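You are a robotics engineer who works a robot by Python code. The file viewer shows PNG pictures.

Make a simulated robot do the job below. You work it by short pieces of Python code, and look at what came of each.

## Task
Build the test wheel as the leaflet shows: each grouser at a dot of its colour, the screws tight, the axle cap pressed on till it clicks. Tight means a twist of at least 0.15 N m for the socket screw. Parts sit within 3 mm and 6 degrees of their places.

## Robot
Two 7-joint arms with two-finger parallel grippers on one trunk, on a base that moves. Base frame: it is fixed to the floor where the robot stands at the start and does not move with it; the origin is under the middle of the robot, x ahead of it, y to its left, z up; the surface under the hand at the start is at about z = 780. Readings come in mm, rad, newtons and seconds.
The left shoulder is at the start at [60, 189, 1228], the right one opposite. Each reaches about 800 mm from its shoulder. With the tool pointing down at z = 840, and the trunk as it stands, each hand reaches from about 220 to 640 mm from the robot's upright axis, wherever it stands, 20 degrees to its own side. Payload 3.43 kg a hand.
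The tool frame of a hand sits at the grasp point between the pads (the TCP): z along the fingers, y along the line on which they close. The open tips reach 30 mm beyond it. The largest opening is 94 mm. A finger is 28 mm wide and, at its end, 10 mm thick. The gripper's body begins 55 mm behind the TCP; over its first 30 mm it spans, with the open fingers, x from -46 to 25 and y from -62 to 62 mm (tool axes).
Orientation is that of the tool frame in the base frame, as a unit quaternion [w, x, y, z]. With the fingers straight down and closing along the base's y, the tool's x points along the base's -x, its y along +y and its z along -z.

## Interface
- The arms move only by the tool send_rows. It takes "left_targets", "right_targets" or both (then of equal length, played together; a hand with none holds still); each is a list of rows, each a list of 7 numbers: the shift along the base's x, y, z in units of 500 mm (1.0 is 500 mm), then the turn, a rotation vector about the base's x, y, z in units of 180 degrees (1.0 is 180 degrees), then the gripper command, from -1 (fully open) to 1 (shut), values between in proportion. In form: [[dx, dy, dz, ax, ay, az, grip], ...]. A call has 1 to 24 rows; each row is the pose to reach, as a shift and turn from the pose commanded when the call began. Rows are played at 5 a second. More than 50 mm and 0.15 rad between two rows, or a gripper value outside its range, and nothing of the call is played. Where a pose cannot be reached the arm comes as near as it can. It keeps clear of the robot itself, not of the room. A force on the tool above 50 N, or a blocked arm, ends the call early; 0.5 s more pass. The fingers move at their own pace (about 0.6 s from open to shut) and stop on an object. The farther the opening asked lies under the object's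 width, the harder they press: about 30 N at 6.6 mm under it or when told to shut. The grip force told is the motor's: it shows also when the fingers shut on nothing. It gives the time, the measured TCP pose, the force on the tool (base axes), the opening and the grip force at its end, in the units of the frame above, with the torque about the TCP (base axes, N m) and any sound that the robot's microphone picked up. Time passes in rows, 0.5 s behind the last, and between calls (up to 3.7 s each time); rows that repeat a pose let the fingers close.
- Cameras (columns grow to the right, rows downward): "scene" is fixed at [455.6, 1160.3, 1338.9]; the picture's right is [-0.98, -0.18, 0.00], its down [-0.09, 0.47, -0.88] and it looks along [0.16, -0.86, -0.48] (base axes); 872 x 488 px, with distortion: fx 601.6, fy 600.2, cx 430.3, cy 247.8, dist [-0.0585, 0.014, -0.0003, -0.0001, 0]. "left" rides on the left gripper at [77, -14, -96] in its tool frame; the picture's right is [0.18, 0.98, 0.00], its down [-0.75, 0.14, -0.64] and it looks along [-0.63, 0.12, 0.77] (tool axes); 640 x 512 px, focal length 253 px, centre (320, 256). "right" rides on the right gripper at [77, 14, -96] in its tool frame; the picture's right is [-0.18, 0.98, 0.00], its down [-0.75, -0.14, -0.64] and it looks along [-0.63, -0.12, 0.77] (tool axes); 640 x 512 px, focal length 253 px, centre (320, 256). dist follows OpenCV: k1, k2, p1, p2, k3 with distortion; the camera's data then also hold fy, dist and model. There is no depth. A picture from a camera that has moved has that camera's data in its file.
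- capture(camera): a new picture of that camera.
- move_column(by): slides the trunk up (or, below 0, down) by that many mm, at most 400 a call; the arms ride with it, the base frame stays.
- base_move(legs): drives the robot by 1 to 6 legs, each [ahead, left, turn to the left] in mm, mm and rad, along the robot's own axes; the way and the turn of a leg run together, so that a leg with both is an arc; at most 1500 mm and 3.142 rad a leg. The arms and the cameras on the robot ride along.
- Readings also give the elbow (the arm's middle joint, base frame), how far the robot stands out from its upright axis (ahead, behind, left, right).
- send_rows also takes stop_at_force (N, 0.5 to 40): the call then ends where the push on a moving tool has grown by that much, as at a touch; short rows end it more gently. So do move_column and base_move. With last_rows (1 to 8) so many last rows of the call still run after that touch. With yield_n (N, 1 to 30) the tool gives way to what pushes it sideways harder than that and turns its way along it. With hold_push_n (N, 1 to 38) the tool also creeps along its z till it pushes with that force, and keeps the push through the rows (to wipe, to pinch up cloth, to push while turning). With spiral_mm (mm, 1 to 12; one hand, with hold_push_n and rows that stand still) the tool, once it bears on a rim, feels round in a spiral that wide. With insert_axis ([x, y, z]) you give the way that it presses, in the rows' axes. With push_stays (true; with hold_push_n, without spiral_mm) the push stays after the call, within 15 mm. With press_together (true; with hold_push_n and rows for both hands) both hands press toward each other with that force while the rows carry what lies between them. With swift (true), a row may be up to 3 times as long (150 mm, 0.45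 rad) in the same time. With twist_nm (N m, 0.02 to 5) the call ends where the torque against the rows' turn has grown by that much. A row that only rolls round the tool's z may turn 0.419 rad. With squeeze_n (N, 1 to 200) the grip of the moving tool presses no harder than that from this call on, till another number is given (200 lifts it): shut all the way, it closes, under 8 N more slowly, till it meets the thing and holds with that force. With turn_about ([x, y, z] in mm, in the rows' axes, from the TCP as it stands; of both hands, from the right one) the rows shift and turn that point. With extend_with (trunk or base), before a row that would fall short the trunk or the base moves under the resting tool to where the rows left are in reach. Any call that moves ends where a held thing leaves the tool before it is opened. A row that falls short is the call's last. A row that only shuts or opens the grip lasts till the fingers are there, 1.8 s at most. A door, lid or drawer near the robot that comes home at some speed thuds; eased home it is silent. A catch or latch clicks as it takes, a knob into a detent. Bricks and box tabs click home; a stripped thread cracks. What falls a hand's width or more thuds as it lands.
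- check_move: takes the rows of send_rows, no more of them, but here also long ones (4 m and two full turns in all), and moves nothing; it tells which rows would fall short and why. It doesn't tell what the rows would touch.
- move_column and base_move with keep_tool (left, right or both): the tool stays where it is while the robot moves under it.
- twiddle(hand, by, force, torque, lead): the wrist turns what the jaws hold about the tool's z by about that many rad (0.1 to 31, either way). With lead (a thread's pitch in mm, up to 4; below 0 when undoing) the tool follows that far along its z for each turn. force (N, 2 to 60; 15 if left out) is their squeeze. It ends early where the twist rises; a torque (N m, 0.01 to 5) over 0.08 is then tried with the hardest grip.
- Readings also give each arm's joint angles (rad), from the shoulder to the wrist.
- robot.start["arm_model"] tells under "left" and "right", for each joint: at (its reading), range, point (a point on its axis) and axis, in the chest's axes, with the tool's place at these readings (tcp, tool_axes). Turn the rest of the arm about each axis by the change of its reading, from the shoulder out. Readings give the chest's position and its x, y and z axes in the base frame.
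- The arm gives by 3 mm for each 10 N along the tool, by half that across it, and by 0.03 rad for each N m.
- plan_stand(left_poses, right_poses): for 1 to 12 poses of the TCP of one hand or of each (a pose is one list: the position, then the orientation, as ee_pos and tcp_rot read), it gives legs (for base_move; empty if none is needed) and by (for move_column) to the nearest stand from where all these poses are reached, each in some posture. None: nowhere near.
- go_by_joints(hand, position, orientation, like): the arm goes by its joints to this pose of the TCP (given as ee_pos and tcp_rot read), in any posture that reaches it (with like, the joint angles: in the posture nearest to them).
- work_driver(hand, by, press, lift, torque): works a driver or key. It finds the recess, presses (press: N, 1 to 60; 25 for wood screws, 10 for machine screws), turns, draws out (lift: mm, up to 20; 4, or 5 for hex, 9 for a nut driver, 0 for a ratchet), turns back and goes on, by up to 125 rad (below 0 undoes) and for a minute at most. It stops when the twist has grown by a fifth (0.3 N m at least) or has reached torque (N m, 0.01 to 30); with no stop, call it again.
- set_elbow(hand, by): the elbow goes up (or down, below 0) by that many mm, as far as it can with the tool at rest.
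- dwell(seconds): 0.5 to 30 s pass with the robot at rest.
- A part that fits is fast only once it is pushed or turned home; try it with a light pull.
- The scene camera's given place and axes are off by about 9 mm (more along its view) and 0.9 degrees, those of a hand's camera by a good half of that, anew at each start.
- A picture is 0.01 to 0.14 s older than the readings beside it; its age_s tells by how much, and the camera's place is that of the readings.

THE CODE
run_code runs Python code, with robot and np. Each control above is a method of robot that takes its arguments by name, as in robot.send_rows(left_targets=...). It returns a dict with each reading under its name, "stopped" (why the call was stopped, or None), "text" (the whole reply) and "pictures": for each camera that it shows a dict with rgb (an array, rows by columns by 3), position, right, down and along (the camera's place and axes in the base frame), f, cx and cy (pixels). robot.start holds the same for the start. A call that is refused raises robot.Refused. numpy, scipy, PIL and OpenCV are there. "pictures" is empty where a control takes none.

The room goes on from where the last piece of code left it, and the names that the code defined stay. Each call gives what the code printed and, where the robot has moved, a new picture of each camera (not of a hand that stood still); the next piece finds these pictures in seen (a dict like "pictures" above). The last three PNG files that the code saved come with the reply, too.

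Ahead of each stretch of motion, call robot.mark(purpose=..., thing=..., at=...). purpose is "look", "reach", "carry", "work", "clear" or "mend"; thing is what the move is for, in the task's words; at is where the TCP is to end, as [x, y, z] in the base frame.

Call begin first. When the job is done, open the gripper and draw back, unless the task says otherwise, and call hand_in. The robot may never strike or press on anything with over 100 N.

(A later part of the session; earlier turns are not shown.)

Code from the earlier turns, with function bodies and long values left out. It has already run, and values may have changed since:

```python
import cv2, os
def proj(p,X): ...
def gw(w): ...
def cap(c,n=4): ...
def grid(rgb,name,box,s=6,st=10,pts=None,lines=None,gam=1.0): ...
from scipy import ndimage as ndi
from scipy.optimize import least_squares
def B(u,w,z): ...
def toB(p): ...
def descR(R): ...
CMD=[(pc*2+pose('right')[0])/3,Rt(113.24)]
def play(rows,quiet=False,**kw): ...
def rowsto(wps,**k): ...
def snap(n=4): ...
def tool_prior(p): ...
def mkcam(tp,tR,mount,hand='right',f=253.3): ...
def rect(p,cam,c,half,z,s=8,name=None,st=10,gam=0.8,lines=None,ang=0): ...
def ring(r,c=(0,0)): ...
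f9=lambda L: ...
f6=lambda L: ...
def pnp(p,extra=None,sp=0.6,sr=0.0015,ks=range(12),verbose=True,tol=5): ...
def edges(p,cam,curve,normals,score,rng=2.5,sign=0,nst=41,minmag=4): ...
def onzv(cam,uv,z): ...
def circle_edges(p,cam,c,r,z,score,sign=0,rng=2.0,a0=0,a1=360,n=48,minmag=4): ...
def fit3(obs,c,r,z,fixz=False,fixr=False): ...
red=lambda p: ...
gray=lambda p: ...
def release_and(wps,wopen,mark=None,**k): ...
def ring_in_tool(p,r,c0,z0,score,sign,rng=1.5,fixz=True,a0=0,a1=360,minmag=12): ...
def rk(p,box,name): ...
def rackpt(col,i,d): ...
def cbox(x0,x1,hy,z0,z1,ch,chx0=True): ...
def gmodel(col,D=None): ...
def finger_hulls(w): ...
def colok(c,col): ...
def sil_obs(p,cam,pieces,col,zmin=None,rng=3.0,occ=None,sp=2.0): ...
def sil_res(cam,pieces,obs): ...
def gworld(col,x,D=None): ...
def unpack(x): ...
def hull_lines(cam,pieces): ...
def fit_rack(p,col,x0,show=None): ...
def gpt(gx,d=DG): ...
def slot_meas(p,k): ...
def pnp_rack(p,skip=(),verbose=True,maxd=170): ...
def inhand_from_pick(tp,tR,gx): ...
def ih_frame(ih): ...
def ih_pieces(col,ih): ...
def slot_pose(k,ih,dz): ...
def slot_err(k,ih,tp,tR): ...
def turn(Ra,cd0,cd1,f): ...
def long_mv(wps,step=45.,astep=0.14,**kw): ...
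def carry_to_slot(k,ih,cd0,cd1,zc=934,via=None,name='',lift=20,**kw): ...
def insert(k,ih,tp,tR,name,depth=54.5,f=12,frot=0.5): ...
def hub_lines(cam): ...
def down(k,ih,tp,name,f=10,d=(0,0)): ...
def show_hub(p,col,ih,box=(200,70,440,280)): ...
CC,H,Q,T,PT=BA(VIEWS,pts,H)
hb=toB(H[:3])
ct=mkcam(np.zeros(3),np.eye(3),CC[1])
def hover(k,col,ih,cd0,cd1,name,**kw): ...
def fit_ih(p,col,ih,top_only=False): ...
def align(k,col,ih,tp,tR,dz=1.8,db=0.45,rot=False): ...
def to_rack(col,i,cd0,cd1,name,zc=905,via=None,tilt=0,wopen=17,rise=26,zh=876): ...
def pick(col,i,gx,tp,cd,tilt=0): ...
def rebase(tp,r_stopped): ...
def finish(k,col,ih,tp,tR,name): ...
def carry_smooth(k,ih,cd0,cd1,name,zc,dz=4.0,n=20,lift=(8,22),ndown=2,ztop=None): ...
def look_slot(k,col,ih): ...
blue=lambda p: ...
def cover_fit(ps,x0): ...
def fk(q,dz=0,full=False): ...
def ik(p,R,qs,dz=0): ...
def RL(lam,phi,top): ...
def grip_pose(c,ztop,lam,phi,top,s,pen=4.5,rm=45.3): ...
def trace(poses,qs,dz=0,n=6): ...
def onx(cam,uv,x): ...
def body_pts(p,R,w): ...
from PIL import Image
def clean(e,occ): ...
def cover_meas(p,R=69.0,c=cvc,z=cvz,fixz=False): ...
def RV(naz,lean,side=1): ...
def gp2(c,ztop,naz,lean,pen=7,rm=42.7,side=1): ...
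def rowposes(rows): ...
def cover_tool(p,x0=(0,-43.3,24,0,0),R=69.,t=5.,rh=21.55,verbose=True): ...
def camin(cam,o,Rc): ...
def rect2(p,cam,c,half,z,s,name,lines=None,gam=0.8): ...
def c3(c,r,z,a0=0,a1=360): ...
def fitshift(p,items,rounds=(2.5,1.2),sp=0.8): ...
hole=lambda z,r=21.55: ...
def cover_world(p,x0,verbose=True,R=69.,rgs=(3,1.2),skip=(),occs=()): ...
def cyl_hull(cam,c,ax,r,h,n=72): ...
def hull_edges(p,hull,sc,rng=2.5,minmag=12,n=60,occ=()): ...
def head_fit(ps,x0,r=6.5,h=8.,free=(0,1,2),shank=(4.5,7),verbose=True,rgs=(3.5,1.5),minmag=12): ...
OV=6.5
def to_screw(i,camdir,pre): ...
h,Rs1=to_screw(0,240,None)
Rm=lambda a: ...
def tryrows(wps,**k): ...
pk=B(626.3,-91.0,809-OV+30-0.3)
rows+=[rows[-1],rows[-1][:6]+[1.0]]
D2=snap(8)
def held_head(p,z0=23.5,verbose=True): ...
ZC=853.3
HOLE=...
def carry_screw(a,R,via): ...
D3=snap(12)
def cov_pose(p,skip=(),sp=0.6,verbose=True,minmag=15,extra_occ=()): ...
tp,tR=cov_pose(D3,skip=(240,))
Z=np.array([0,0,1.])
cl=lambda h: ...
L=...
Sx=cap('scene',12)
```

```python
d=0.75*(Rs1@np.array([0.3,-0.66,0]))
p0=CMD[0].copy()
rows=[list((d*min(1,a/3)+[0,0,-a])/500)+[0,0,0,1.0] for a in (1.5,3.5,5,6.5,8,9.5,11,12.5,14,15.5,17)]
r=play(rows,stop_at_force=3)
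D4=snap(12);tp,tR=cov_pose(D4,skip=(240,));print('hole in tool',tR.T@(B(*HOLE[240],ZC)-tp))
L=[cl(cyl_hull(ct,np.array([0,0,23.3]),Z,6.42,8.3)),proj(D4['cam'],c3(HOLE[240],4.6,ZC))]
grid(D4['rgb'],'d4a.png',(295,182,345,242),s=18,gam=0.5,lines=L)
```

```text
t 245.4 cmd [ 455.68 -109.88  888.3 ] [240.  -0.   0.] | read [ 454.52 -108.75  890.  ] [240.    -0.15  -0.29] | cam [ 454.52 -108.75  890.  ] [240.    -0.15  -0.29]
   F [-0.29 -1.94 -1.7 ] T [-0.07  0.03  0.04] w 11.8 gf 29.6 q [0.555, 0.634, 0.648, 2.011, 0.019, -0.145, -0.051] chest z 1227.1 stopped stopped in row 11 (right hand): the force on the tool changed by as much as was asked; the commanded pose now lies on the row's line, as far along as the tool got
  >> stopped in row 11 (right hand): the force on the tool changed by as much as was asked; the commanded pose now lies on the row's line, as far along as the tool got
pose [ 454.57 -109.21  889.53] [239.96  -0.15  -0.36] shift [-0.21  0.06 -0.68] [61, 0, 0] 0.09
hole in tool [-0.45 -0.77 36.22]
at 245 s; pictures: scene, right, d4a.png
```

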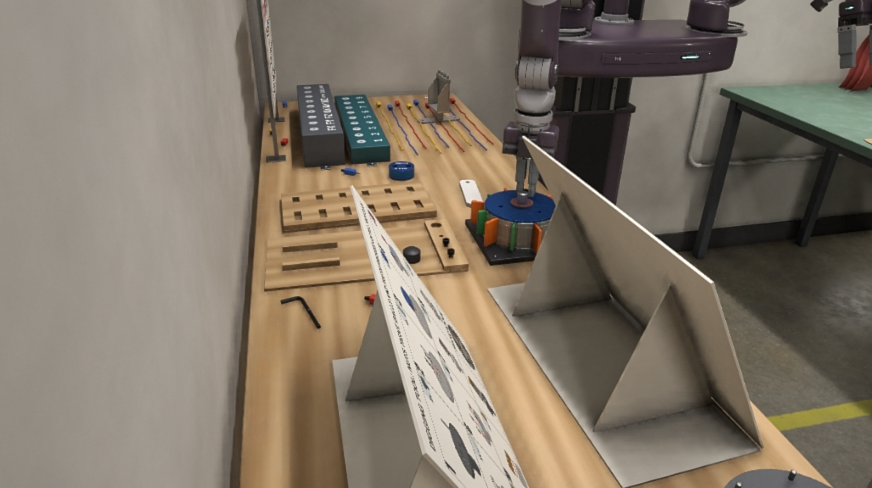

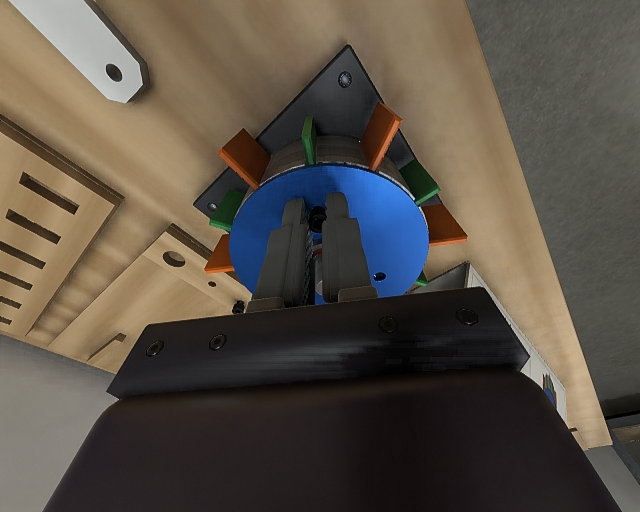

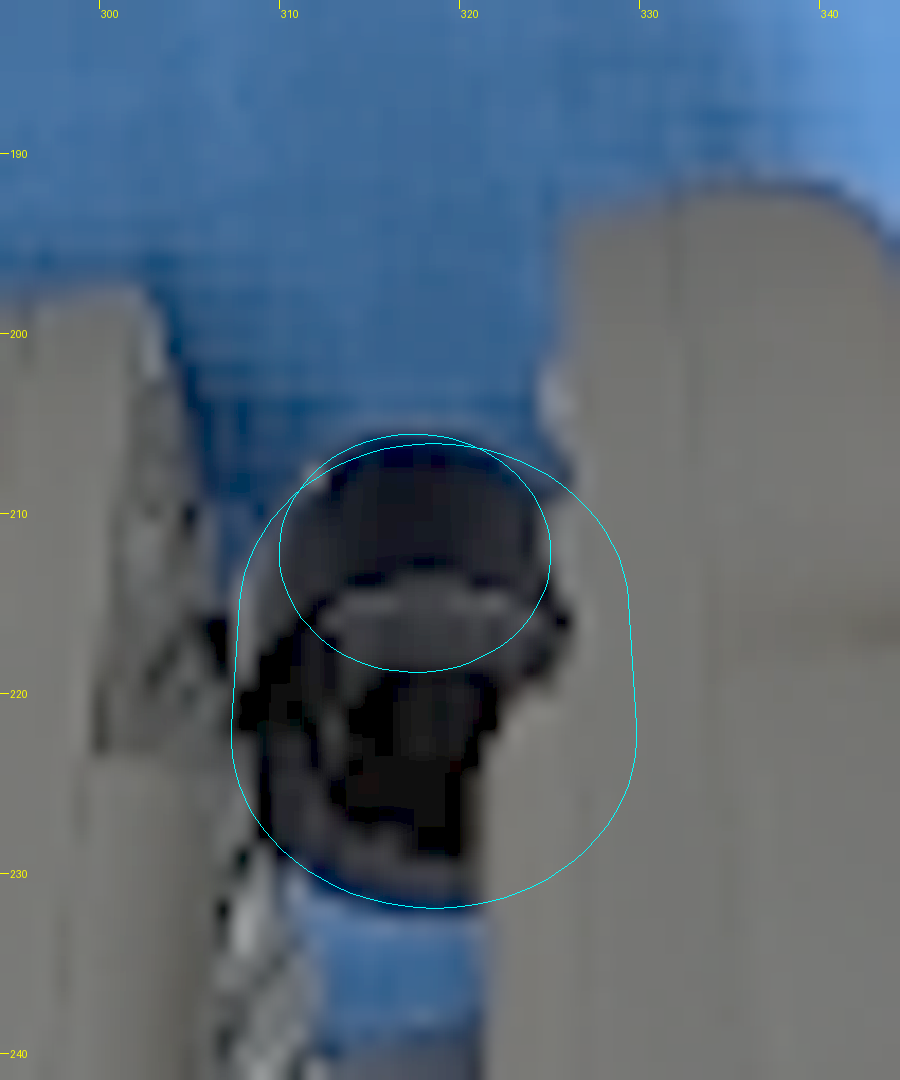

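```python
CMD[0][2]=889.7
def roll_rows(ang,dp=(0,0,0),g=1.0,mx=0.41,dp0=(0,0,0),ease=True):
    "clockwise (from above) by ang degrees; dp spread over the turn, dp0 in the first row"
    a=np.radians(abs(ang));n=max(1,int(np.ceil(a/mx)))
    v=np.ones(n)
    if ease and n>2:
        while True:
            v=np.ones(n);v[0]=v[-1]=0.55
            if v.sum()*mx>=a: break
            n+=1
    t=np.cumsum(v)/v.sum()
    return [list((np.array(dp0)+np.array(dp)*f)/500)+[0,0,-np.sign(ang)*a*f/np.pi,g] for f in t]
rows=[list(B(0.5,-0.15,-0.7)/500)+[0,0,0,1.0]]+roll_rows(150,dp=(0,0,-0.5),dp0=B(0.5,-0.15,-0.7))
print(robot.check_move(right_targets=rows)['text'])
robot.mark(purpose="work",thing="socket screw",at=[float(v) for v in B(*HOLE[240],886)])
try:
    r=play(rows,twist_nm=0.12)
except robot.Refused as e: print('refused',e)
```

```text
every row is in reach
t 247.7 cmd [ 456.18 -110.03  888.5 ] [90.  0.  0.] | read [ 455.03 -109.08  888.6 ] [89.65 -0.41  0.  ] | cam [ 455.03 -109.08  888.6 ] [89.65 -0.41  0.  ]
   F [-5.13  1.23  1.5 ] T [0.02 0.05 0.  ] w 11.8 gf 30.3 q [0.565, 0.63, 0.658, 2.004, -0.044, -0.147, 2.625] chest z 1227.2 stopped None
at 248 s; pictures: scene, right
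```

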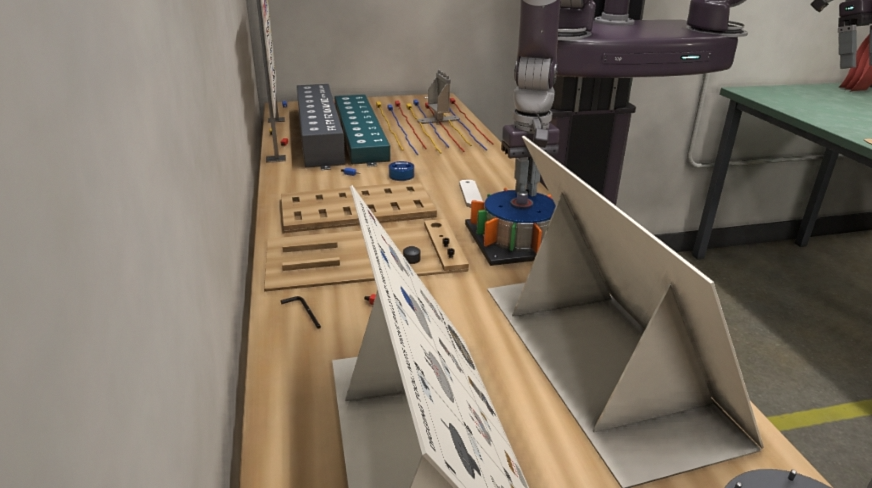

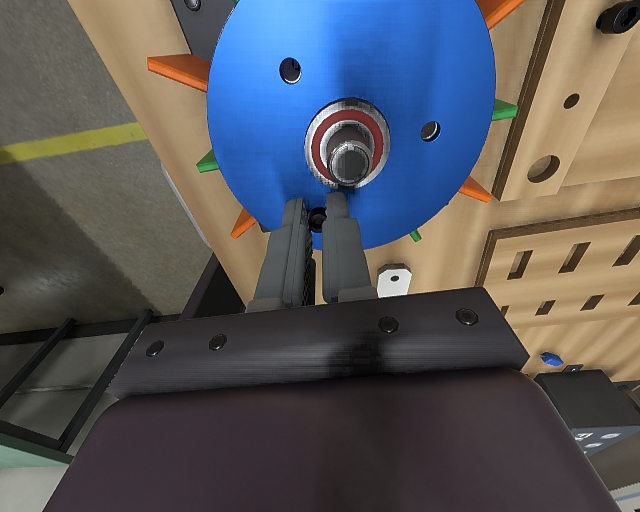

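```python
D5=snap(12);tp,tR=cov_pose(D5,skip=(240,));print('hole in tool',tR.T@(B(*HOLE[240],ZC)-tp))
p=D5
tp2,_,_=fitshift(p,[(17.6,858.9,red(p),-1,-40,200,10,False),(13.5,858.9,red(p),1,-40,200,10,True)])
xw,cc,cs=cover_world(D5,[hb[0],hb[1],ZC,0,0,0],skip=(2,))
L=[cl(cyl_hull(ct,np.array([0,0,23.3]),Z,6.42,8.3)),proj(D5['cam'],c3(HOLE[240],4.6,ZC))]
grid(D5['rgb'],'d5a.png',(295,182,345,242),s=18,gam=0.5,lines=L)
def holes_pic(p,name,which=(0,120,240)):
    ims=[]
    for a in which:
        c=hb[:2]+41*np.array([np.cos(np.radians(a-.26)),np.sin(np.radians(a-.26))])
        ims.append(np.asarray(rect(p,p['cam'],c,9,hb[2],s=26,st=2,lines=[ring(4.0)],gam=0.6)))
    Image.fromarray(np.hstack(ims)).save(name)
holes_pic(D5,'holes.png',(0,120))
```

```text
pose [ 455.23 -108.78  889.9 ] [89.68 -0.39  0.06] shift [-0.4   0.73  0.98] [56, 20, 19] 0.17
hole in tool [-0.69  0.39 36.6 ]
shift [ 0.28 -0.49 -0.39] radii [17.6  13.49] [40, 38] 0.041
cover [475.97 -74.13 853.36   0.26   0.06  -0.26  41.26] off [ 0.05 -0.03] [52, 20, 20] 0.134
at 248 s; pictures: d5a.png, holes.png
```

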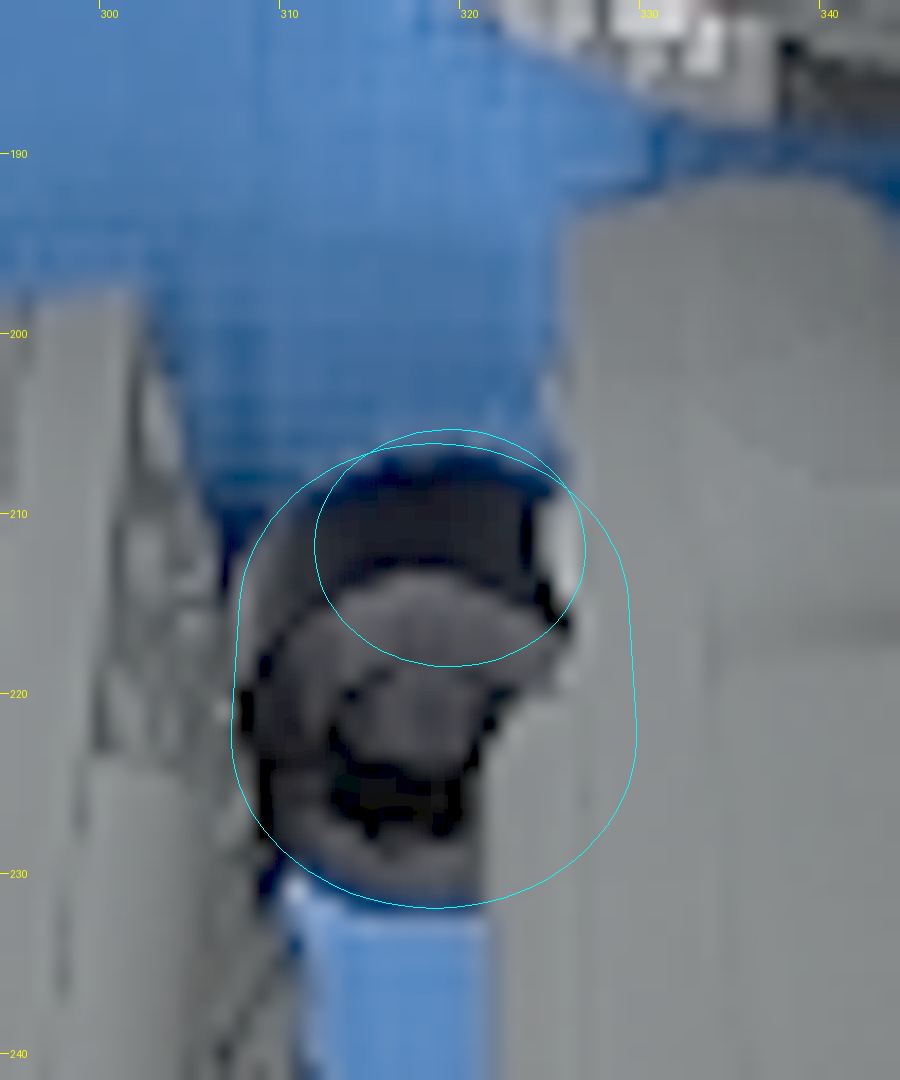

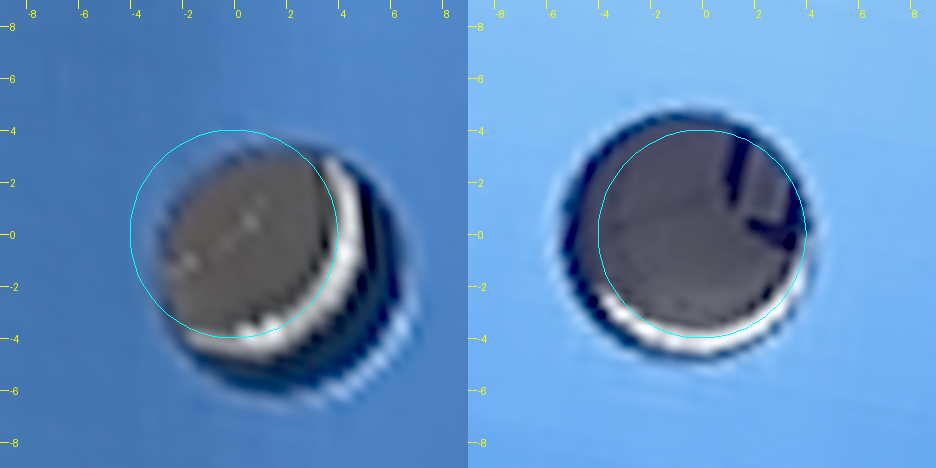

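```python
def back(ang,dp=(0,0,0),w=18.5,dp1=(0,0,0),shut=True):
    "open, shift by dp, wind back by ang, shift by dp1, shut"
    rows=[[0,0,0,0,0,0,gw(w)]]
    if np.linalg.norm(dp)>0.3: rows+=[list(np.array(dp)/500)+[0,0,0,gw(w)]]
    rows+=roll_rows(-ang,dp0=dp,g=gw(w))
    if np.linalg.norm(dp1)>0: rows+=[list((np.array(dp)+dp1)/500)+rows[-1][3:]]
    if shut: rows+=[rows[-1][:6]+[1.0]]
    t=robot.check_move(right_targets=rows)['text'];assert t.startswith('every'),t
    return play(rows,twist_nm=0.15)
def fwd(ang,tw=0.12,mx=0.41,lead=1.25,**k):
    rows=roll_rows(ang,dp=(0,0,-lead*ang/360),mx=mx,**k)
    t=robot.check_move(right_targets=rows)['text'];assert t.startswith('every'),t
    return play(rows,twist_nm=tw)
def headz(p,name=None,a=240,skip=None,**k):
    tp,tR=cov_pose(p,skip=skip or (a,),**k)
    # far edge of the head's top face, along the picture's column through the tool axis
    sc=p['rgb'][...,2].astype(float);col=sc[:,315:321].mean(1);v=np.linspace(218,238,201);g=np.gradient(ndi.map_coordinates(col,[v],order=3),v);ve=v[g.argmax()]
    hx=(tR.T@(B(*HOLE[a],ZC+10)-tp))[0]
    zz=np.linspace(18,34,161);f=lambda x0:zz[np.argmin(np.abs(proj(ct,np.c_[0*zz+x0-6.3,0*zz,zz+0.3])[:,1]-ve))]
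    print('edge row',round(ve,2),'head top in tool (x=0)',round(f(0),2),'(hole x %.2f)'%hx,round(f(hx),2),'-> z',round(tp[2]-f(0),2),round(tp[2]-f(hx),2))
    if name: grid(p['rgb'],name,(290,180,350,245),s=14,gam=0.5)
headz(D5)
r=back(300,dp=B(-0.7,0.1,1.3))
if not r['stopped']:
    D6=snap(8);headz(D6,'d6.png')
    r=fwd(300)
    D7=snap(8);headz(D7,'d7.png')
```

```text
pose [ 455.23 -108.78  889.9 ] [89.68 -0.39  0.06] shift [-0.4   0.73  0.98] [56, 20, 19] 0.17
edge row 232.4 head top in tool (x=0) 22.7 (hole x -0.68) 23.7 -> z 867.2 866.2
t 252.7 cmd [ 455.48 -109.93  889.8 ] [30.  0. -0.] | read [ 454.68 -109.15  889.9 ] [30.04 -0.22 -0.13] | cam [ 454.68 -109.15  889.9 ] [30.04 -0.22 -0.13]
   F [-0.68 -0.58  0.5 ] T [ 0.01 -0.01  0.01] w 11.4 gf 30.1 q [0.56, 0.607, 0.709, 1.97, -0.026, -0.143, -2.63] chest z 1231.7 stopped None
pose [ 455.02 -109.44  891.08] [29.97 -0.17 -0.  ] shift [ 0.31 -0.44  0.98] [57, 20, 20] 0.152
edge row 230.5 head top in tool (x=0) 24.7 (hole x 0.38) 24.1 -> z 866.38 866.98
t 255.8 cmd [ 455.48 -109.93  888.76] [90.  0.  0.] | read [ 455.3  -109.96  889.3 ] [89.81 -0.38  0.16] | cam [ 455.3  -109.96  889.3 ] [89.81 -0.38  0.16]
   F [ 0.63 -1.58  0.9 ] T [-0.04  0.03 -0.02] w 11.4 gf 30.4 q [0.564, 0.555, 0.798, 1.909, -0.052, -0.119, 2.632] chest z 1231.8 stopped None
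pose [ 455.21 -109.42  890.05] [89.84 -0.35  0.15] shift [0.12 0.82 0.46] [57, 20, 20] 0.17
edge row 230.5 head top in tool (x=0) 24.7 (hole x -0.09) 24.8 -> z 865.35 865.25
at 256 s; pictures: scene, d6.png, d7.png
```

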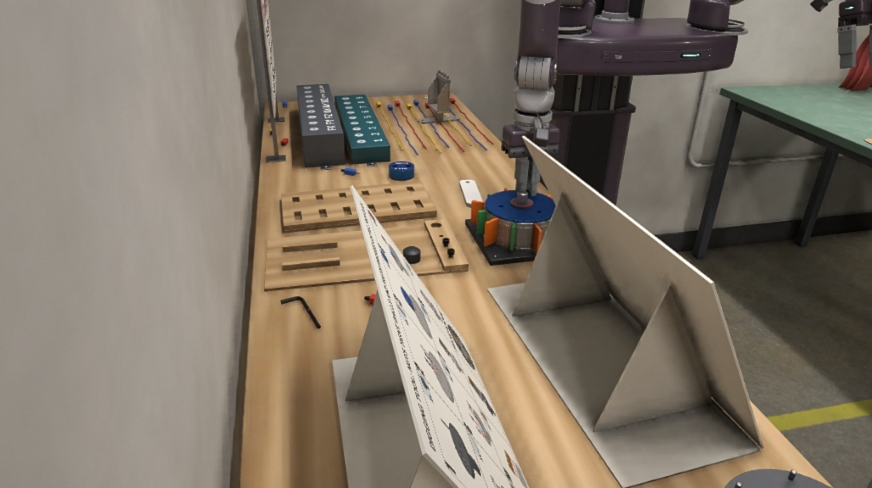

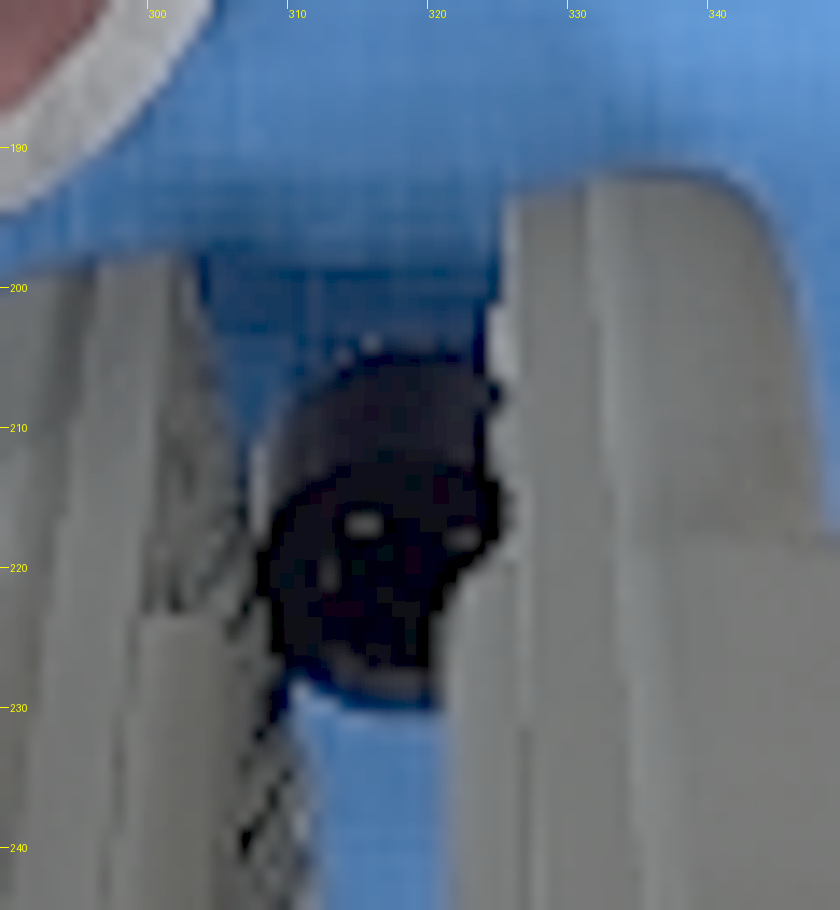

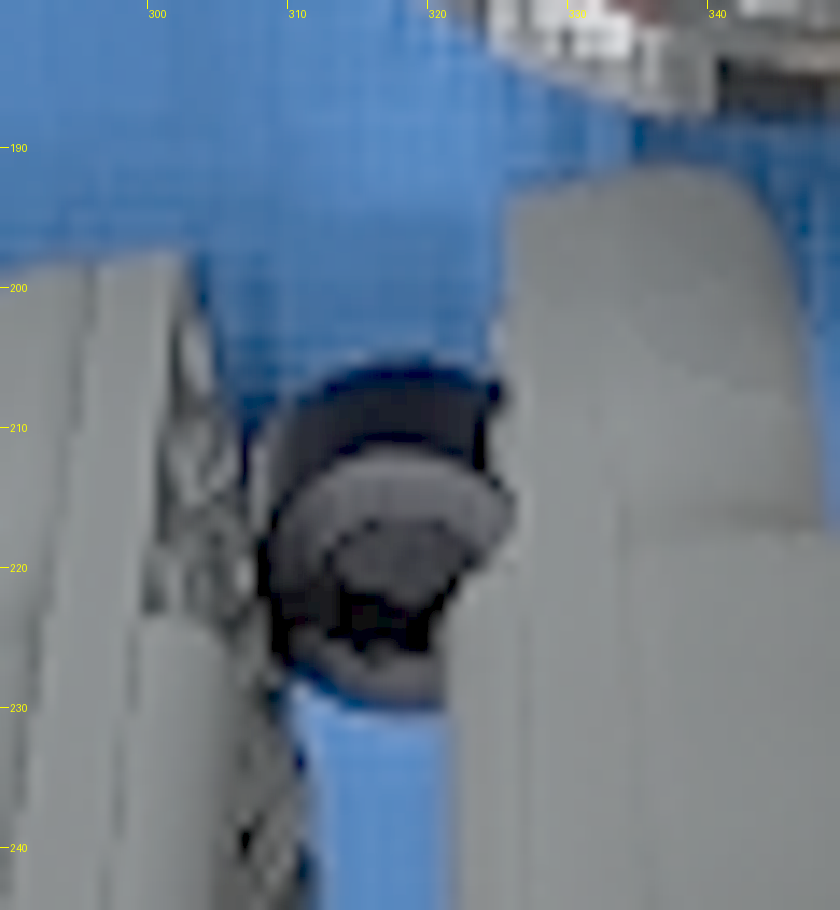

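```python
for i in range(2):
    r=back(300,dp=B(0,0,0.9))
    if r['stopped']: break
    Dx=snap(6);headz(Dx)
    r=fwd(300)
    D8=snap(6);headz(D8,'d8.png')
    if r['stopped']: break
```

```text
t 260.2 cmd [ 455.48 -109.93  889.66] [30.  0. -0.] | read [ 456.87 -109.12  889.7 ] [30.4   0.11  0.12] | cam [ 456.87 -109.12  889.7 ] [30.4   0.11  0.12]
   F [ 0.58  0.08 -0.4 ] T [-0.05 -0.03  0.  ] w 11.4 gf 30.1 q [0.557, 0.543, 0.817, 1.897, -0.003, -0.119, -2.653] chest z 1232.2 stopped None
pose [ 455.33 -109.12  890.73] [30.32  0.16  0.13] shift [-0.65  0.65  0.64] [60, 20, 20] 0.156
edge row 230.5 head top in tool (x=0) 24.7 (hole x -0.22) 25.0 -> z 866.03 865.73
t 263.7 cmd [ 455.48 -109.93  888.62] [90.  0.  0.] | read [ 455.21 -109.93  889.7 ] [89.65 -0.1  -0.06] | cam [ 455.21 -109.93  889.7 ] [89.65 -0.1  -0.06]
   F [-2.83  1.01  0.4 ] T [0.04 0.12 0.01] w 11.4 gf 30.0 q [0.56, 0.318, 1.147, 1.667, 0.426, 0.009, 2.161] chest z 1231.8 stopped None
pose [ 454.95 -108.82  889.79] [89.66 -0.06  0.1 ] shift [-0.17  1.32  0.01] [57, 20, 20] 0.175
edge row 230.6 head top in tool (x=0) 24.6 (hole x -0.66) 25.5 -> z 865.19 864.29
t 268.0 cmd [ 455.48 -109.93  889.52] [30.  0. -0.] | read [ 455.64 -108.69  889.7 ] [29.98 -0.01  0.23] | cam [ 455.64 -108.69  889.7 ] [29.98 -0.01  0.23]
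   F [-0.19 -0.68 -0.1 ] T [0.   0.01 0.  ] w 11.4 gf 30.2 q [0.559, 0.33, 1.101, 1.71, -1.199, -0.003, -1.454] chest z 1226.3 stopped None
pose [ 455.61 -109.17  890.11] [29.99 -0.02  0.21] shift [ 0.84 -0.62  0.43] [60, 20, 20] 0.156
edge row 230.4 head top in tool (x=0) 24.8 (hole x -0.38) 25.3 -> z 865.31 864.81
t 271.2 cmd [ 455.48 -109.93  888.48] [90.  0.  0.] | read [ 455.47 -108.84  889.4 ] [89.65 -0.09  0.35] | cam [ 455.47 -108.84  889.4 ] [89.65 -0.09  0.35]
   F [-3.37 -1.49  1.1 ] T [-0.05  0.    0.01] w 10.5 gf 30.1 q [0.564, 0.323, 1.117, 1.698, 1.438, 0.007, 1.147] chest z 1226.5 stopped None
pose [ 455.01 -108.88  890.06] [89.62 -0.13  0.35] shift [-0.57  0.47  0.17] [57, 20, 18] 0.233
edge row 229.4 head top in tool (x=0) 25.8 (hole x -0.72) 26.9 -> z 864.26 863.16
at 271 s; pictures: scene, d8.png
```

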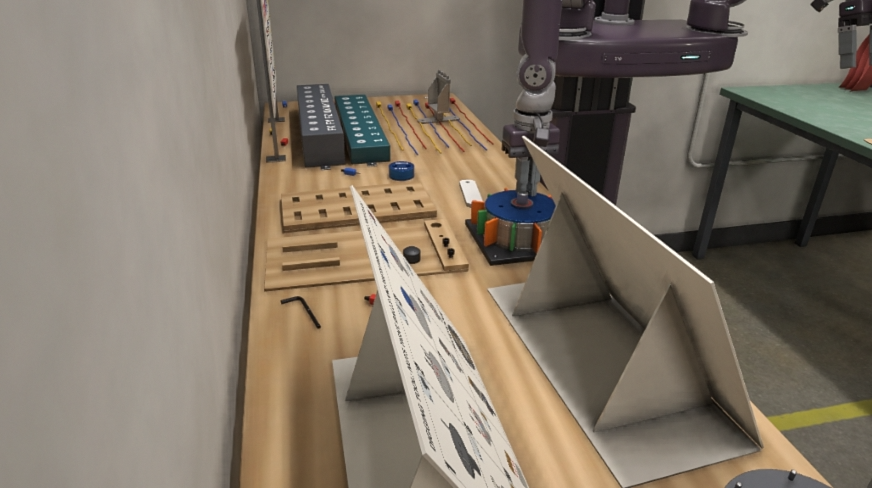

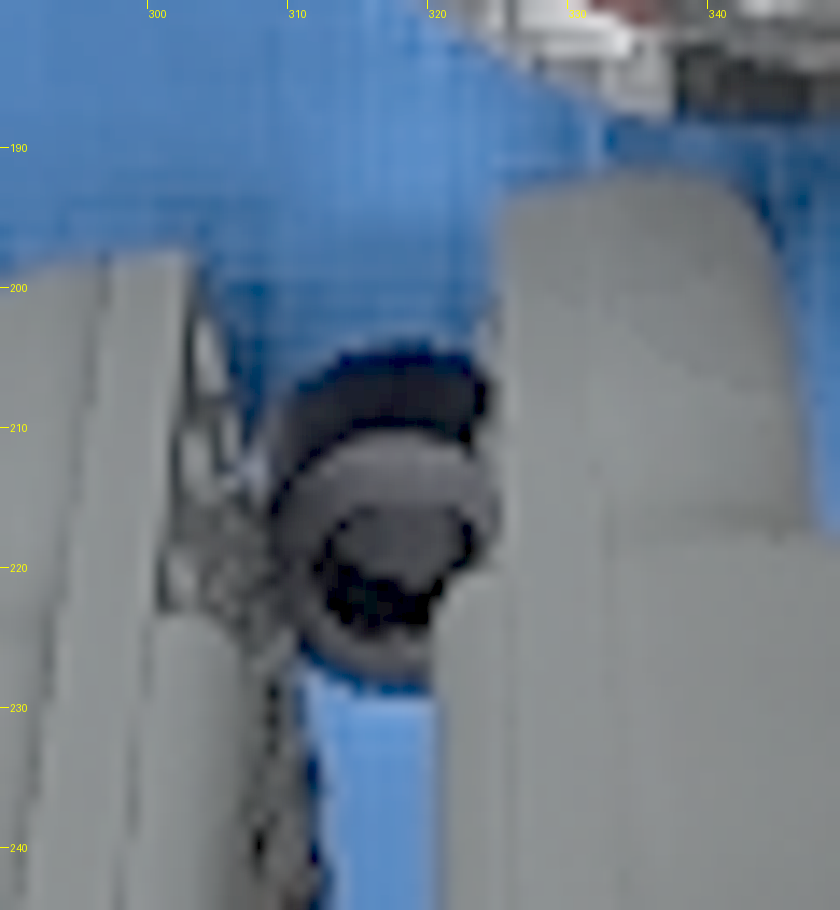

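```python
AXC={240:np.array([455.3,-109.9])}
def srow(a,cd,z,e,g,cd0):
    c=AXC[a]+e*np.array([np.cos(np.radians(cd)),np.sin(np.radians(cd))])
    return list((B(c[0],c[1],z)-CMD[0])/500)+[0,0,np.radians(cd-cd0)/np.pi,g]
def frac(ang,mx):
    a=np.radians(abs(ang));n=max(1,int(np.ceil(a/mx)))
    while True:
        v=np.ones(n)
        if n>2: v[0]=v[-1]=0.55
        if v.sum()*mx>=a: return np.cumsum(v)/v.sum()
        n+=1
ST=dict(cd=90.,e=0.,z=CMD[0][2])
def chk(rows):
    t=robot.check_move(right_targets=rows)['text'];assert t.startswith('every'),t
def back2(a,cd1,z1,zh,e1=5.,w=16.5):
    cd0,e0,z0=ST['cd'],ST['e'],ST['z'];rows=[srow(a,cd0,z0,e0,gw(w),cd0)];F=frac(cd1-cd0,0.41)
    for f in F:
        d0=abs(cd1-cd0)*f;d1=abs(cd1-cd0)-d0
        z=min(z0+(zh-z0)*min(1,d0/30),z1+(zh-z1)*min(1,d1/30)) if f<1 else z1
        rows.append(srow(a,cd0+(cd1-cd0)*f,z,e0+(e1-e0)*f,gw(w),cd0))
    rows.append(rows[-1][:6]+[1.0]);chk(rows);r=play(rows,twist_nm=0.15);ST.update(cd=cd1,e=e1,z=z1);return r
def fwd2(a,cd1,tw=0.12,mx=0.41):
    cd0,e0,z0=ST['cd'],ST['e'],ST['z']
    rows=[srow(a,cd0+(cd1-cd0)*f,z0-1.25*abs(cd1-cd0)*f/360,e0,1.0,cd0) for f in frac(cd1-cd0,mx)]
    chk(rows);r=play(rows,twist_nm=tw);ST.update(cd=cd1,z=CMD[0][2]);return r
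def headz2(p,a,name=None,skip=None):
    tp,tR=cov_pose(p,skip=skip or (a,));h=tR.T@(B(*HOLE[a],ZC+9)-tp)
    lo=proj(ct,np.array([[h[0]-6.3,0,36.],[h[0]-6.3,0,18.]]))[:,1]
    col=p['rgb'][:,315:321,2].astype(float).mean(1);v=np.linspace(lo[0],lo[1],201);g=np.gradient(ndi.map_coordinates(col,[v],order=3),v);ve=v[g.argmax()]
    zz=np.linspace(18,36,181);zt=zz[np.argmin(np.abs(proj(ct,np.c_[0*zz+h[0]-6.3,0*zz,zz+0.3])[:,1]-ve))]
    print('hole in tool',h[:2],'edge row',round(ve,2),'head top in tool',round(zt,2),'-> z',round(tp[2]-zt,2))
    if name: grid(p['rgb'],name,(280,180,360,250),s=13,gam=0.5)
try:
    r=back2(240,343,885.2,889.3)
    D9=snap(8);headz2(D9,240,'d9.png')
except robot.Refused as e: print('refused',e)
```

```text
refused row 12 steps farther than a row can; nothing moved
at 271 s; pictures: scene
```

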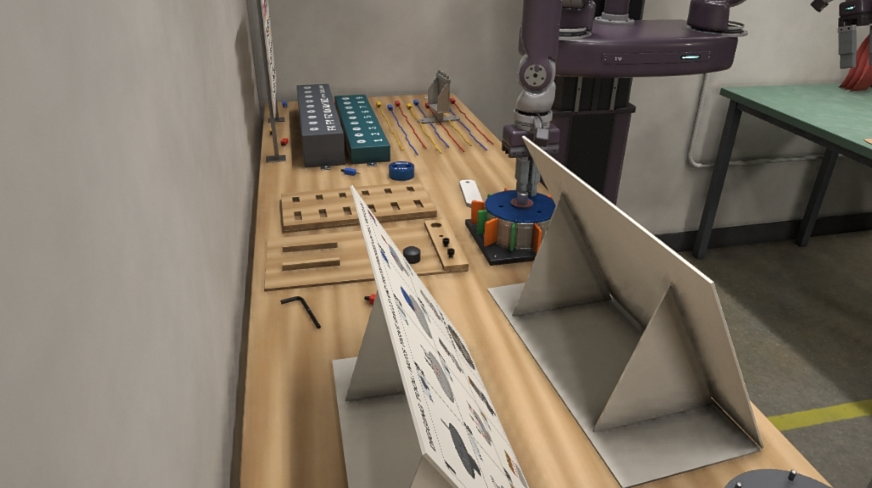

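```python
def back2(a,cd1,z1,zh,e1=4.5,w=16.5):
    cd0,e0,z0=ST['cd'],ST['e'],ST['z'];rows=[srow(a,cd0,z0,e0,gw(w),cd0)];A=cd1-cd0
    n=int(np.ceil(np.radians(A-16.4)/0.41));ds=np.r_[8.2,8.2+(A-16.4)*np.arange(1,n+1)/n,A]
    for d in ds: rows.append(srow(a,cd0+d,zh if d<A else z1,e0+(e1-e0)*(d/A)**2,gw(w),cd0))
    rows.append(rows[-1][:6]+[1.0]);chk(rows);r=play(rows,twist_nm=0.15);ST.update(cd=cd1,e=e1,z=z1);return r
try:
    r=back2(240,343,885.2,889.3)
    D9=snap(8);headz2(D9,240,'d9.png')
except robot.Refused as e: print('refused',e)
```

```text
t 275.1 cmd [ 459.6  -111.22  885.2 ] [343.  -0.  -0.] | read [ 459.02 -110.7   885.8 ] [343.19   0.15   0.07] | cam [ 459.02 -110.7   885.8 ] [343.19   0.15   0.07]
   F [-0.62 -1.69 -0.7 ] T [-0.02 -0.01 -0.02] w 11.6 gf 29.9 q [0.574, 0.51, 0.887, 1.838, 0.007, -0.096, -1.857] chest z 1232.3 stopped None
pose [ 459.65 -110.98  885.79] [343.13   0.12   0.1 ] shift [ 1.03  0.22 -0.15] [63, 20, 20] 0.151
hole in tool [-4.58 -0.18] edge row 238.95 head top in tool 22.4 -> z 863.39
at 275 s; pictures: scene, right, d9.png
```

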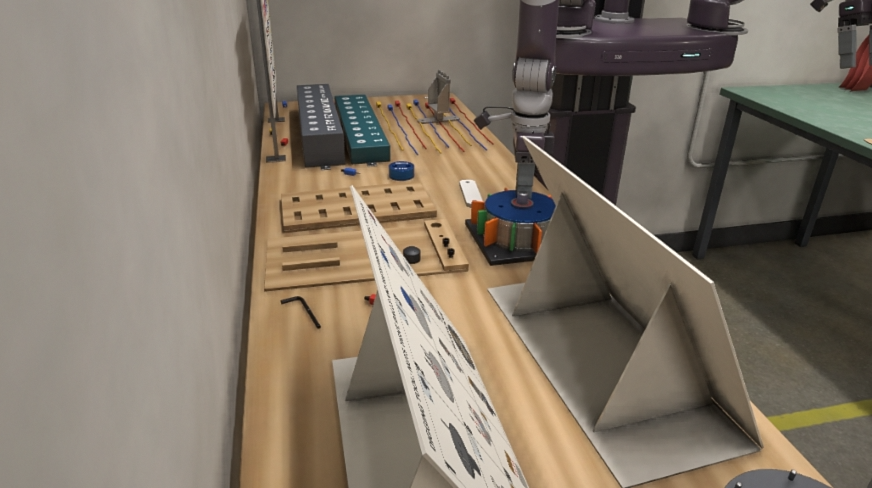

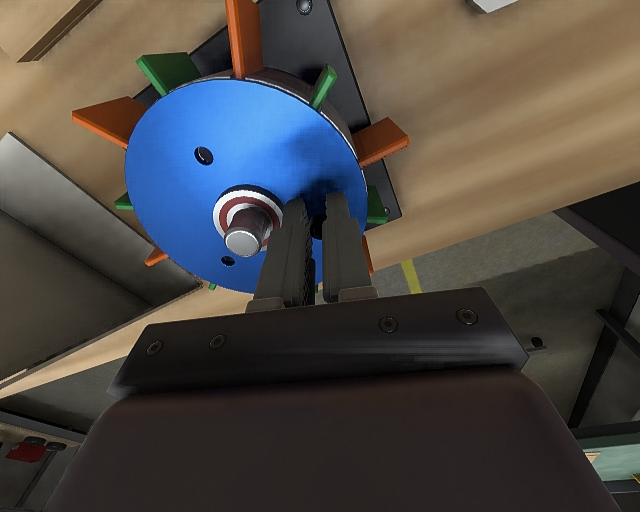

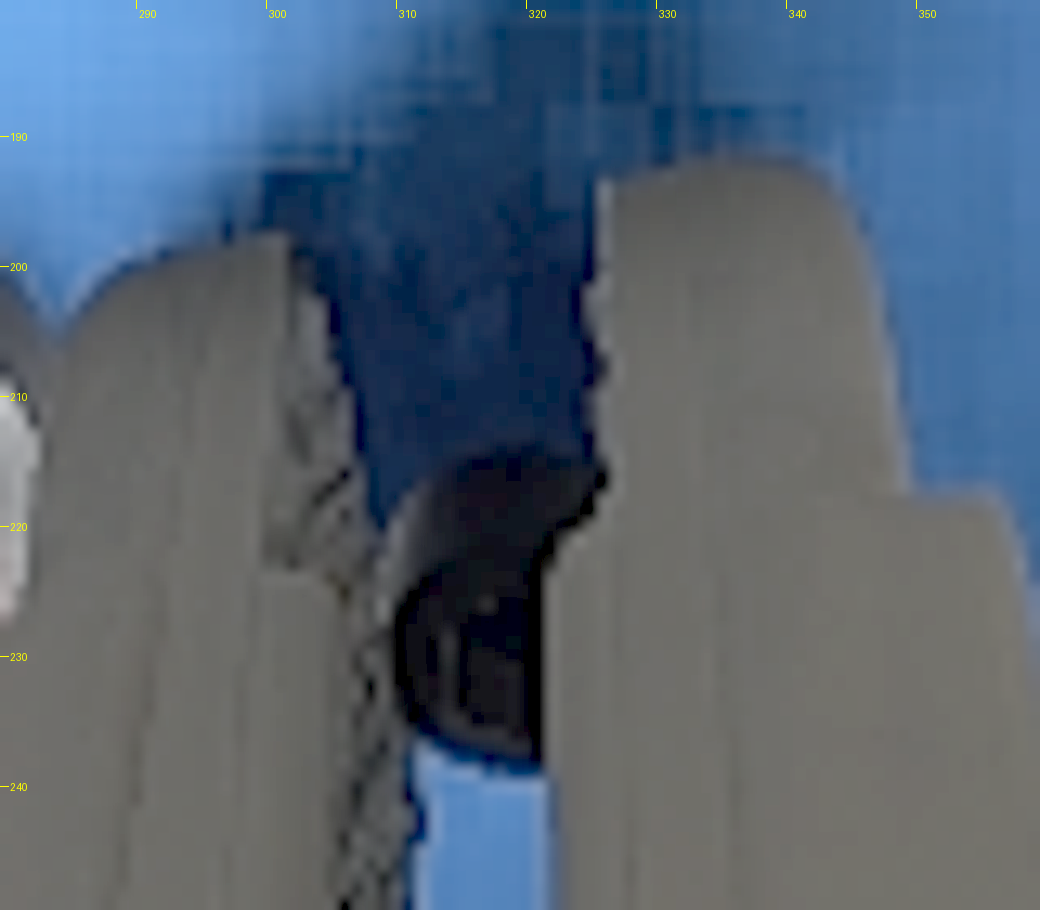

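```python
try:
    r=fwd2(240,137,tw=0.15)
    D10=snap(8);headz2(D10,240,'d10.png')
except robot.Refused as e: print('refused',e)
```

```text
t 278.0 cmd [ 452.01 -106.83  884.48] [137.   0.   0.] | read [ 451.73 -106.9   885.9 ] [136.5   -0.19  -0.29] | cam [ 451.73 -106.9   885.9 ] [136.5   -0.19  -0.29]
   F [-0.63  0.82  2.2 ] T [-0.06  0.05  0.02] w 11.7 gf 30.0 q [0.538, 0.483, 0.916, 1.817, -0.007, -0.07, 1.796] chest z 1229.3 stopped None
pose [ 451.37 -105.63  885.55] [136.59  -0.23  -0.25] shift [ 0.25  1.05 -0.41] [69, 20, 20] 0.165
hole in tool [-5.52  0.13] edge row 238.28 head top in tool 24.3 -> z 861.25
at 278 s; pictures: scene, right, d10.png
```

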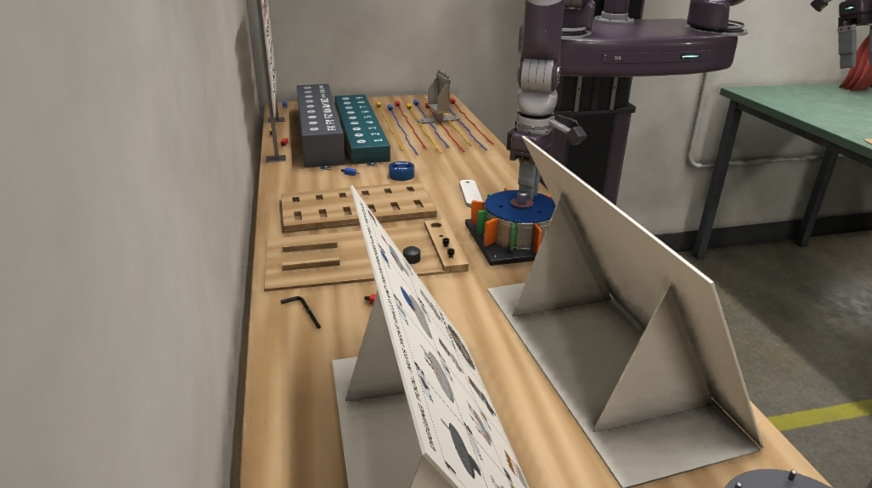

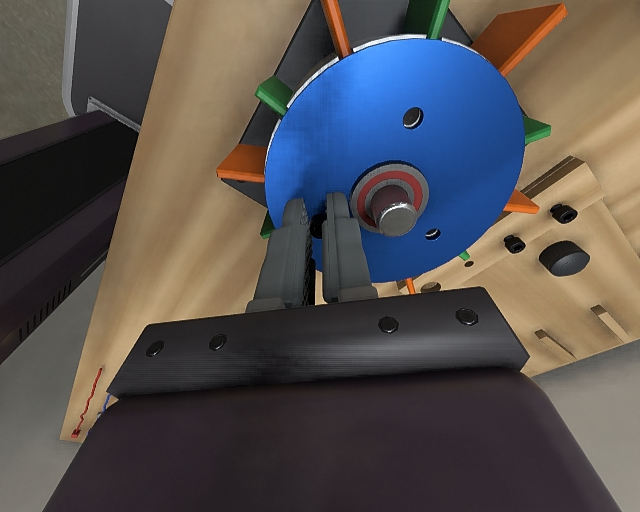

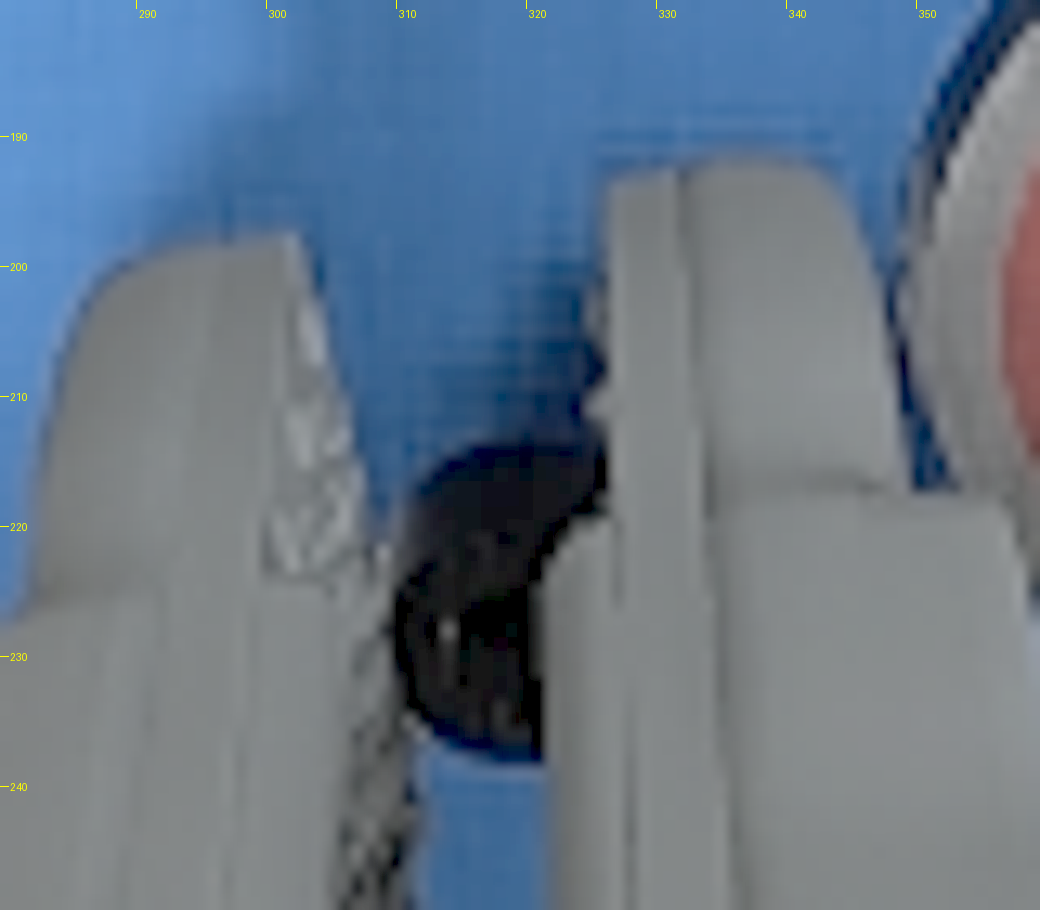

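```python
r=back2(240,343,885.0,889.0)
D11=snap(8);headz2(D11,240)
if not r['stopped']:
    r=fwd2(240,137,tw=0.15,mx=0.33)
    D12=snap(8);headz2(D12,240,'d12.png')
```

```text
t 281.3 cmd [ 459.6  -111.22  885.  ] [343.  -0.  -0.] | read [ 458.06 -110.39  886.  ] [342.84  -0.04  -0.11] | cam [ 458.06 -110.39  886.  ] [342.84  -0.04  -0.11]
   F [0.22 0.01 1.3 ] T [-0.   -0.05  0.01] w 12.0 gf 29.7 q [0.574, 0.51, 0.888, 1.834, 0.005, -0.091, -1.852] chest z 1230.8 stopped None
pose [ 459.14 -110.75  885.84] [342.82  -0.02  -0.1 ] shift [ 0.69  0.   -0.78] [61, 20, 20] 0.184
hole in tool [-4.   -0.19] edge row 237.82 head top in tool 22.8 -> z 863.04
t 284.4 cmd [ 452.01 -106.83  884.28] [137.   0.   0.] | read [ 452.2  -106.56  885.6 ] [137.76  -0.41  -0.01] | cam [ 452.2  -106.56  885.6 ] [137.76  -0.41  -0.01]
   F [-0.68 -0.58  1.1 ] T [-0.02  0.04  0.05] w 12.1 gf 30.1 q [0.543, 0.361, 1.11, 1.676, 1.258, 0.005, 0.506] chest z 1231.8 stopped None
pose [ 450.77 -105.41  885.7 ] [137.75  -0.48  -0.07] shift [-1.47  0.98  0.06] [68, 20, 20] 0.237
hole in tool [-6.24  0.26] edge row 238.44 head top in tool 25.1 -> z 860.6
at 284 s; pictures: scene, d12.png
```

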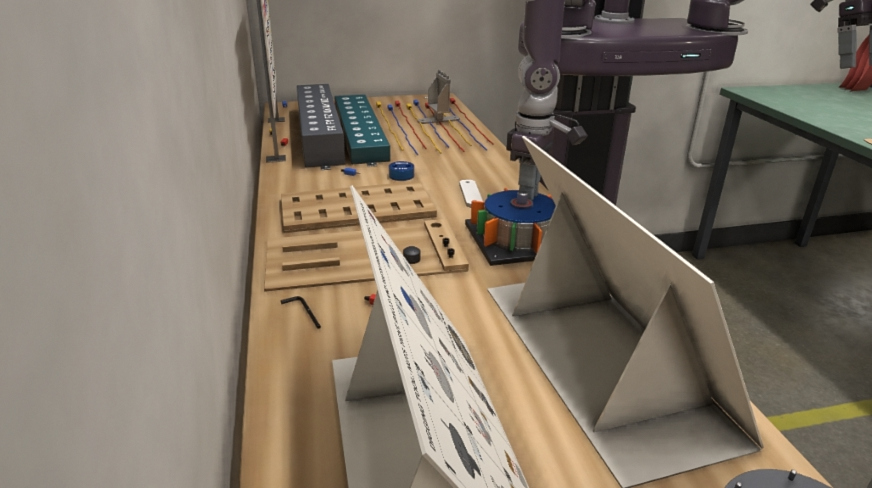

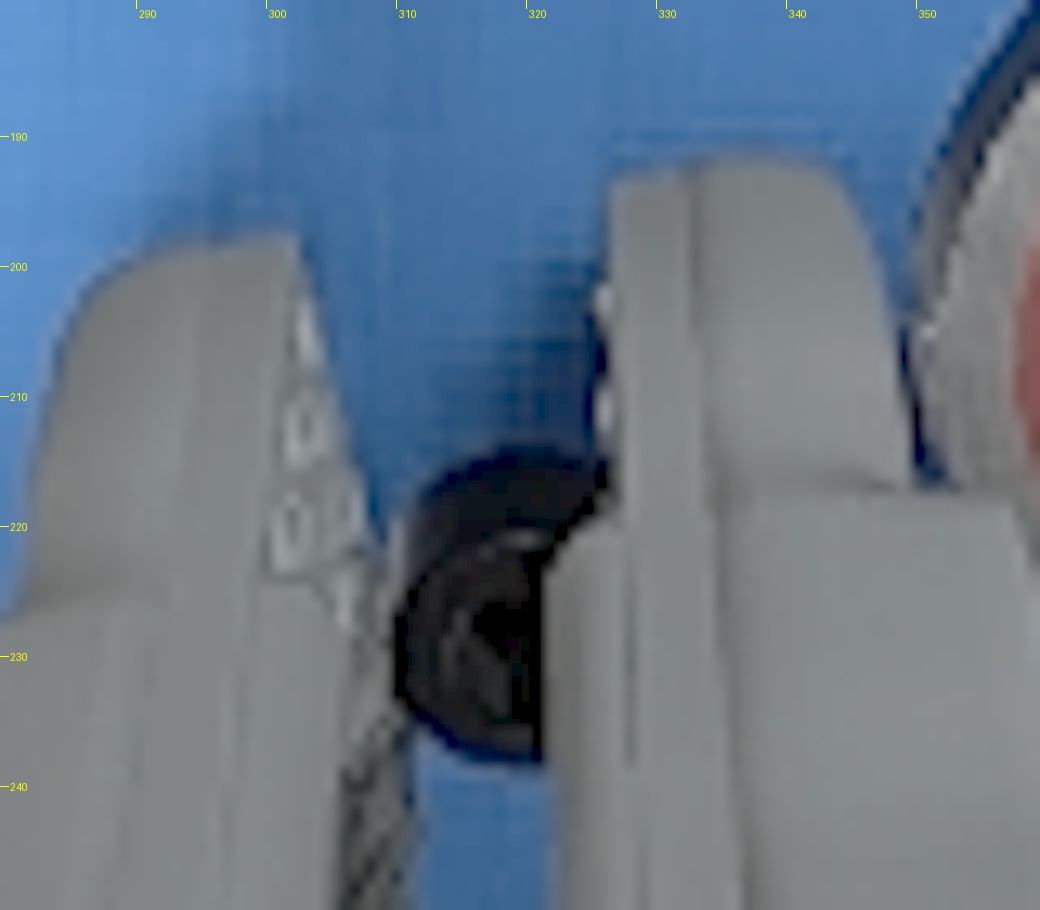

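```python
r=back2(240,343,884.8,889.0)
D13=snap(8);headz2(D13,240)
if not r['stopped']:
    r=fwd2(240,137,tw=0.2,mx=0.22)
    D14=snap(8);headz2(D14,240,'d14.png')
```

```text
t 287.7 cmd [ 459.6  -111.22  884.8 ] [343.  -0.  -0.] | read [ 459.51 -110.58  884.5 ] [342.96   0.51   0.06] | cam [ 459.51 -110.58  884.5 ] [342.96   0.51   0.06]
   F [0.76 0.76 0.4 ] T [-0.01  0.04  0.06] w 11.4 gf 30.6 q [0.569, 0.51, 0.904, 1.824, 0.063, -0.099, -1.904] chest z 1234.0 stopped None
pose [ 458.78 -110.63  885.25] [342.92   0.5    0.  ] shift [-0.38  0.02  0.11] [65, 20, 20] 0.179
hole in tool [-3.8  -0.08] edge row 237.38 head top in tool 22.9 -> z 862.35
t 293.0 cmd [ 452.01 -106.83  884.08] [137.   0.   0.] | read [ 451.18 -105.9   885.2 ] [137.07  -0.16  -0.03] | cam [ 451.18 -105.9   885.2 ] [137.07  -0.16  -0.03]
   F [-0.17  0.62  1.5 ] T [-0.03  0.03  0.07] w 12.5 gf 30.2 q [0.541, 0.354, 1.138, 1.653, 1.148, 0.002, 0.63] chest z 1235.0 stopped None
pose [ 451.11 -105.57  885.18] [136.99  -0.2   -0.03] shift [-0.22  0.22 -0.34] [68, 19, 19] 0.228
hole in tool [-5.8   0.15] edge row 238.12 head top in tool 24.9 -> z 860.28
at 293 s; pictures: scene, d14.png
```

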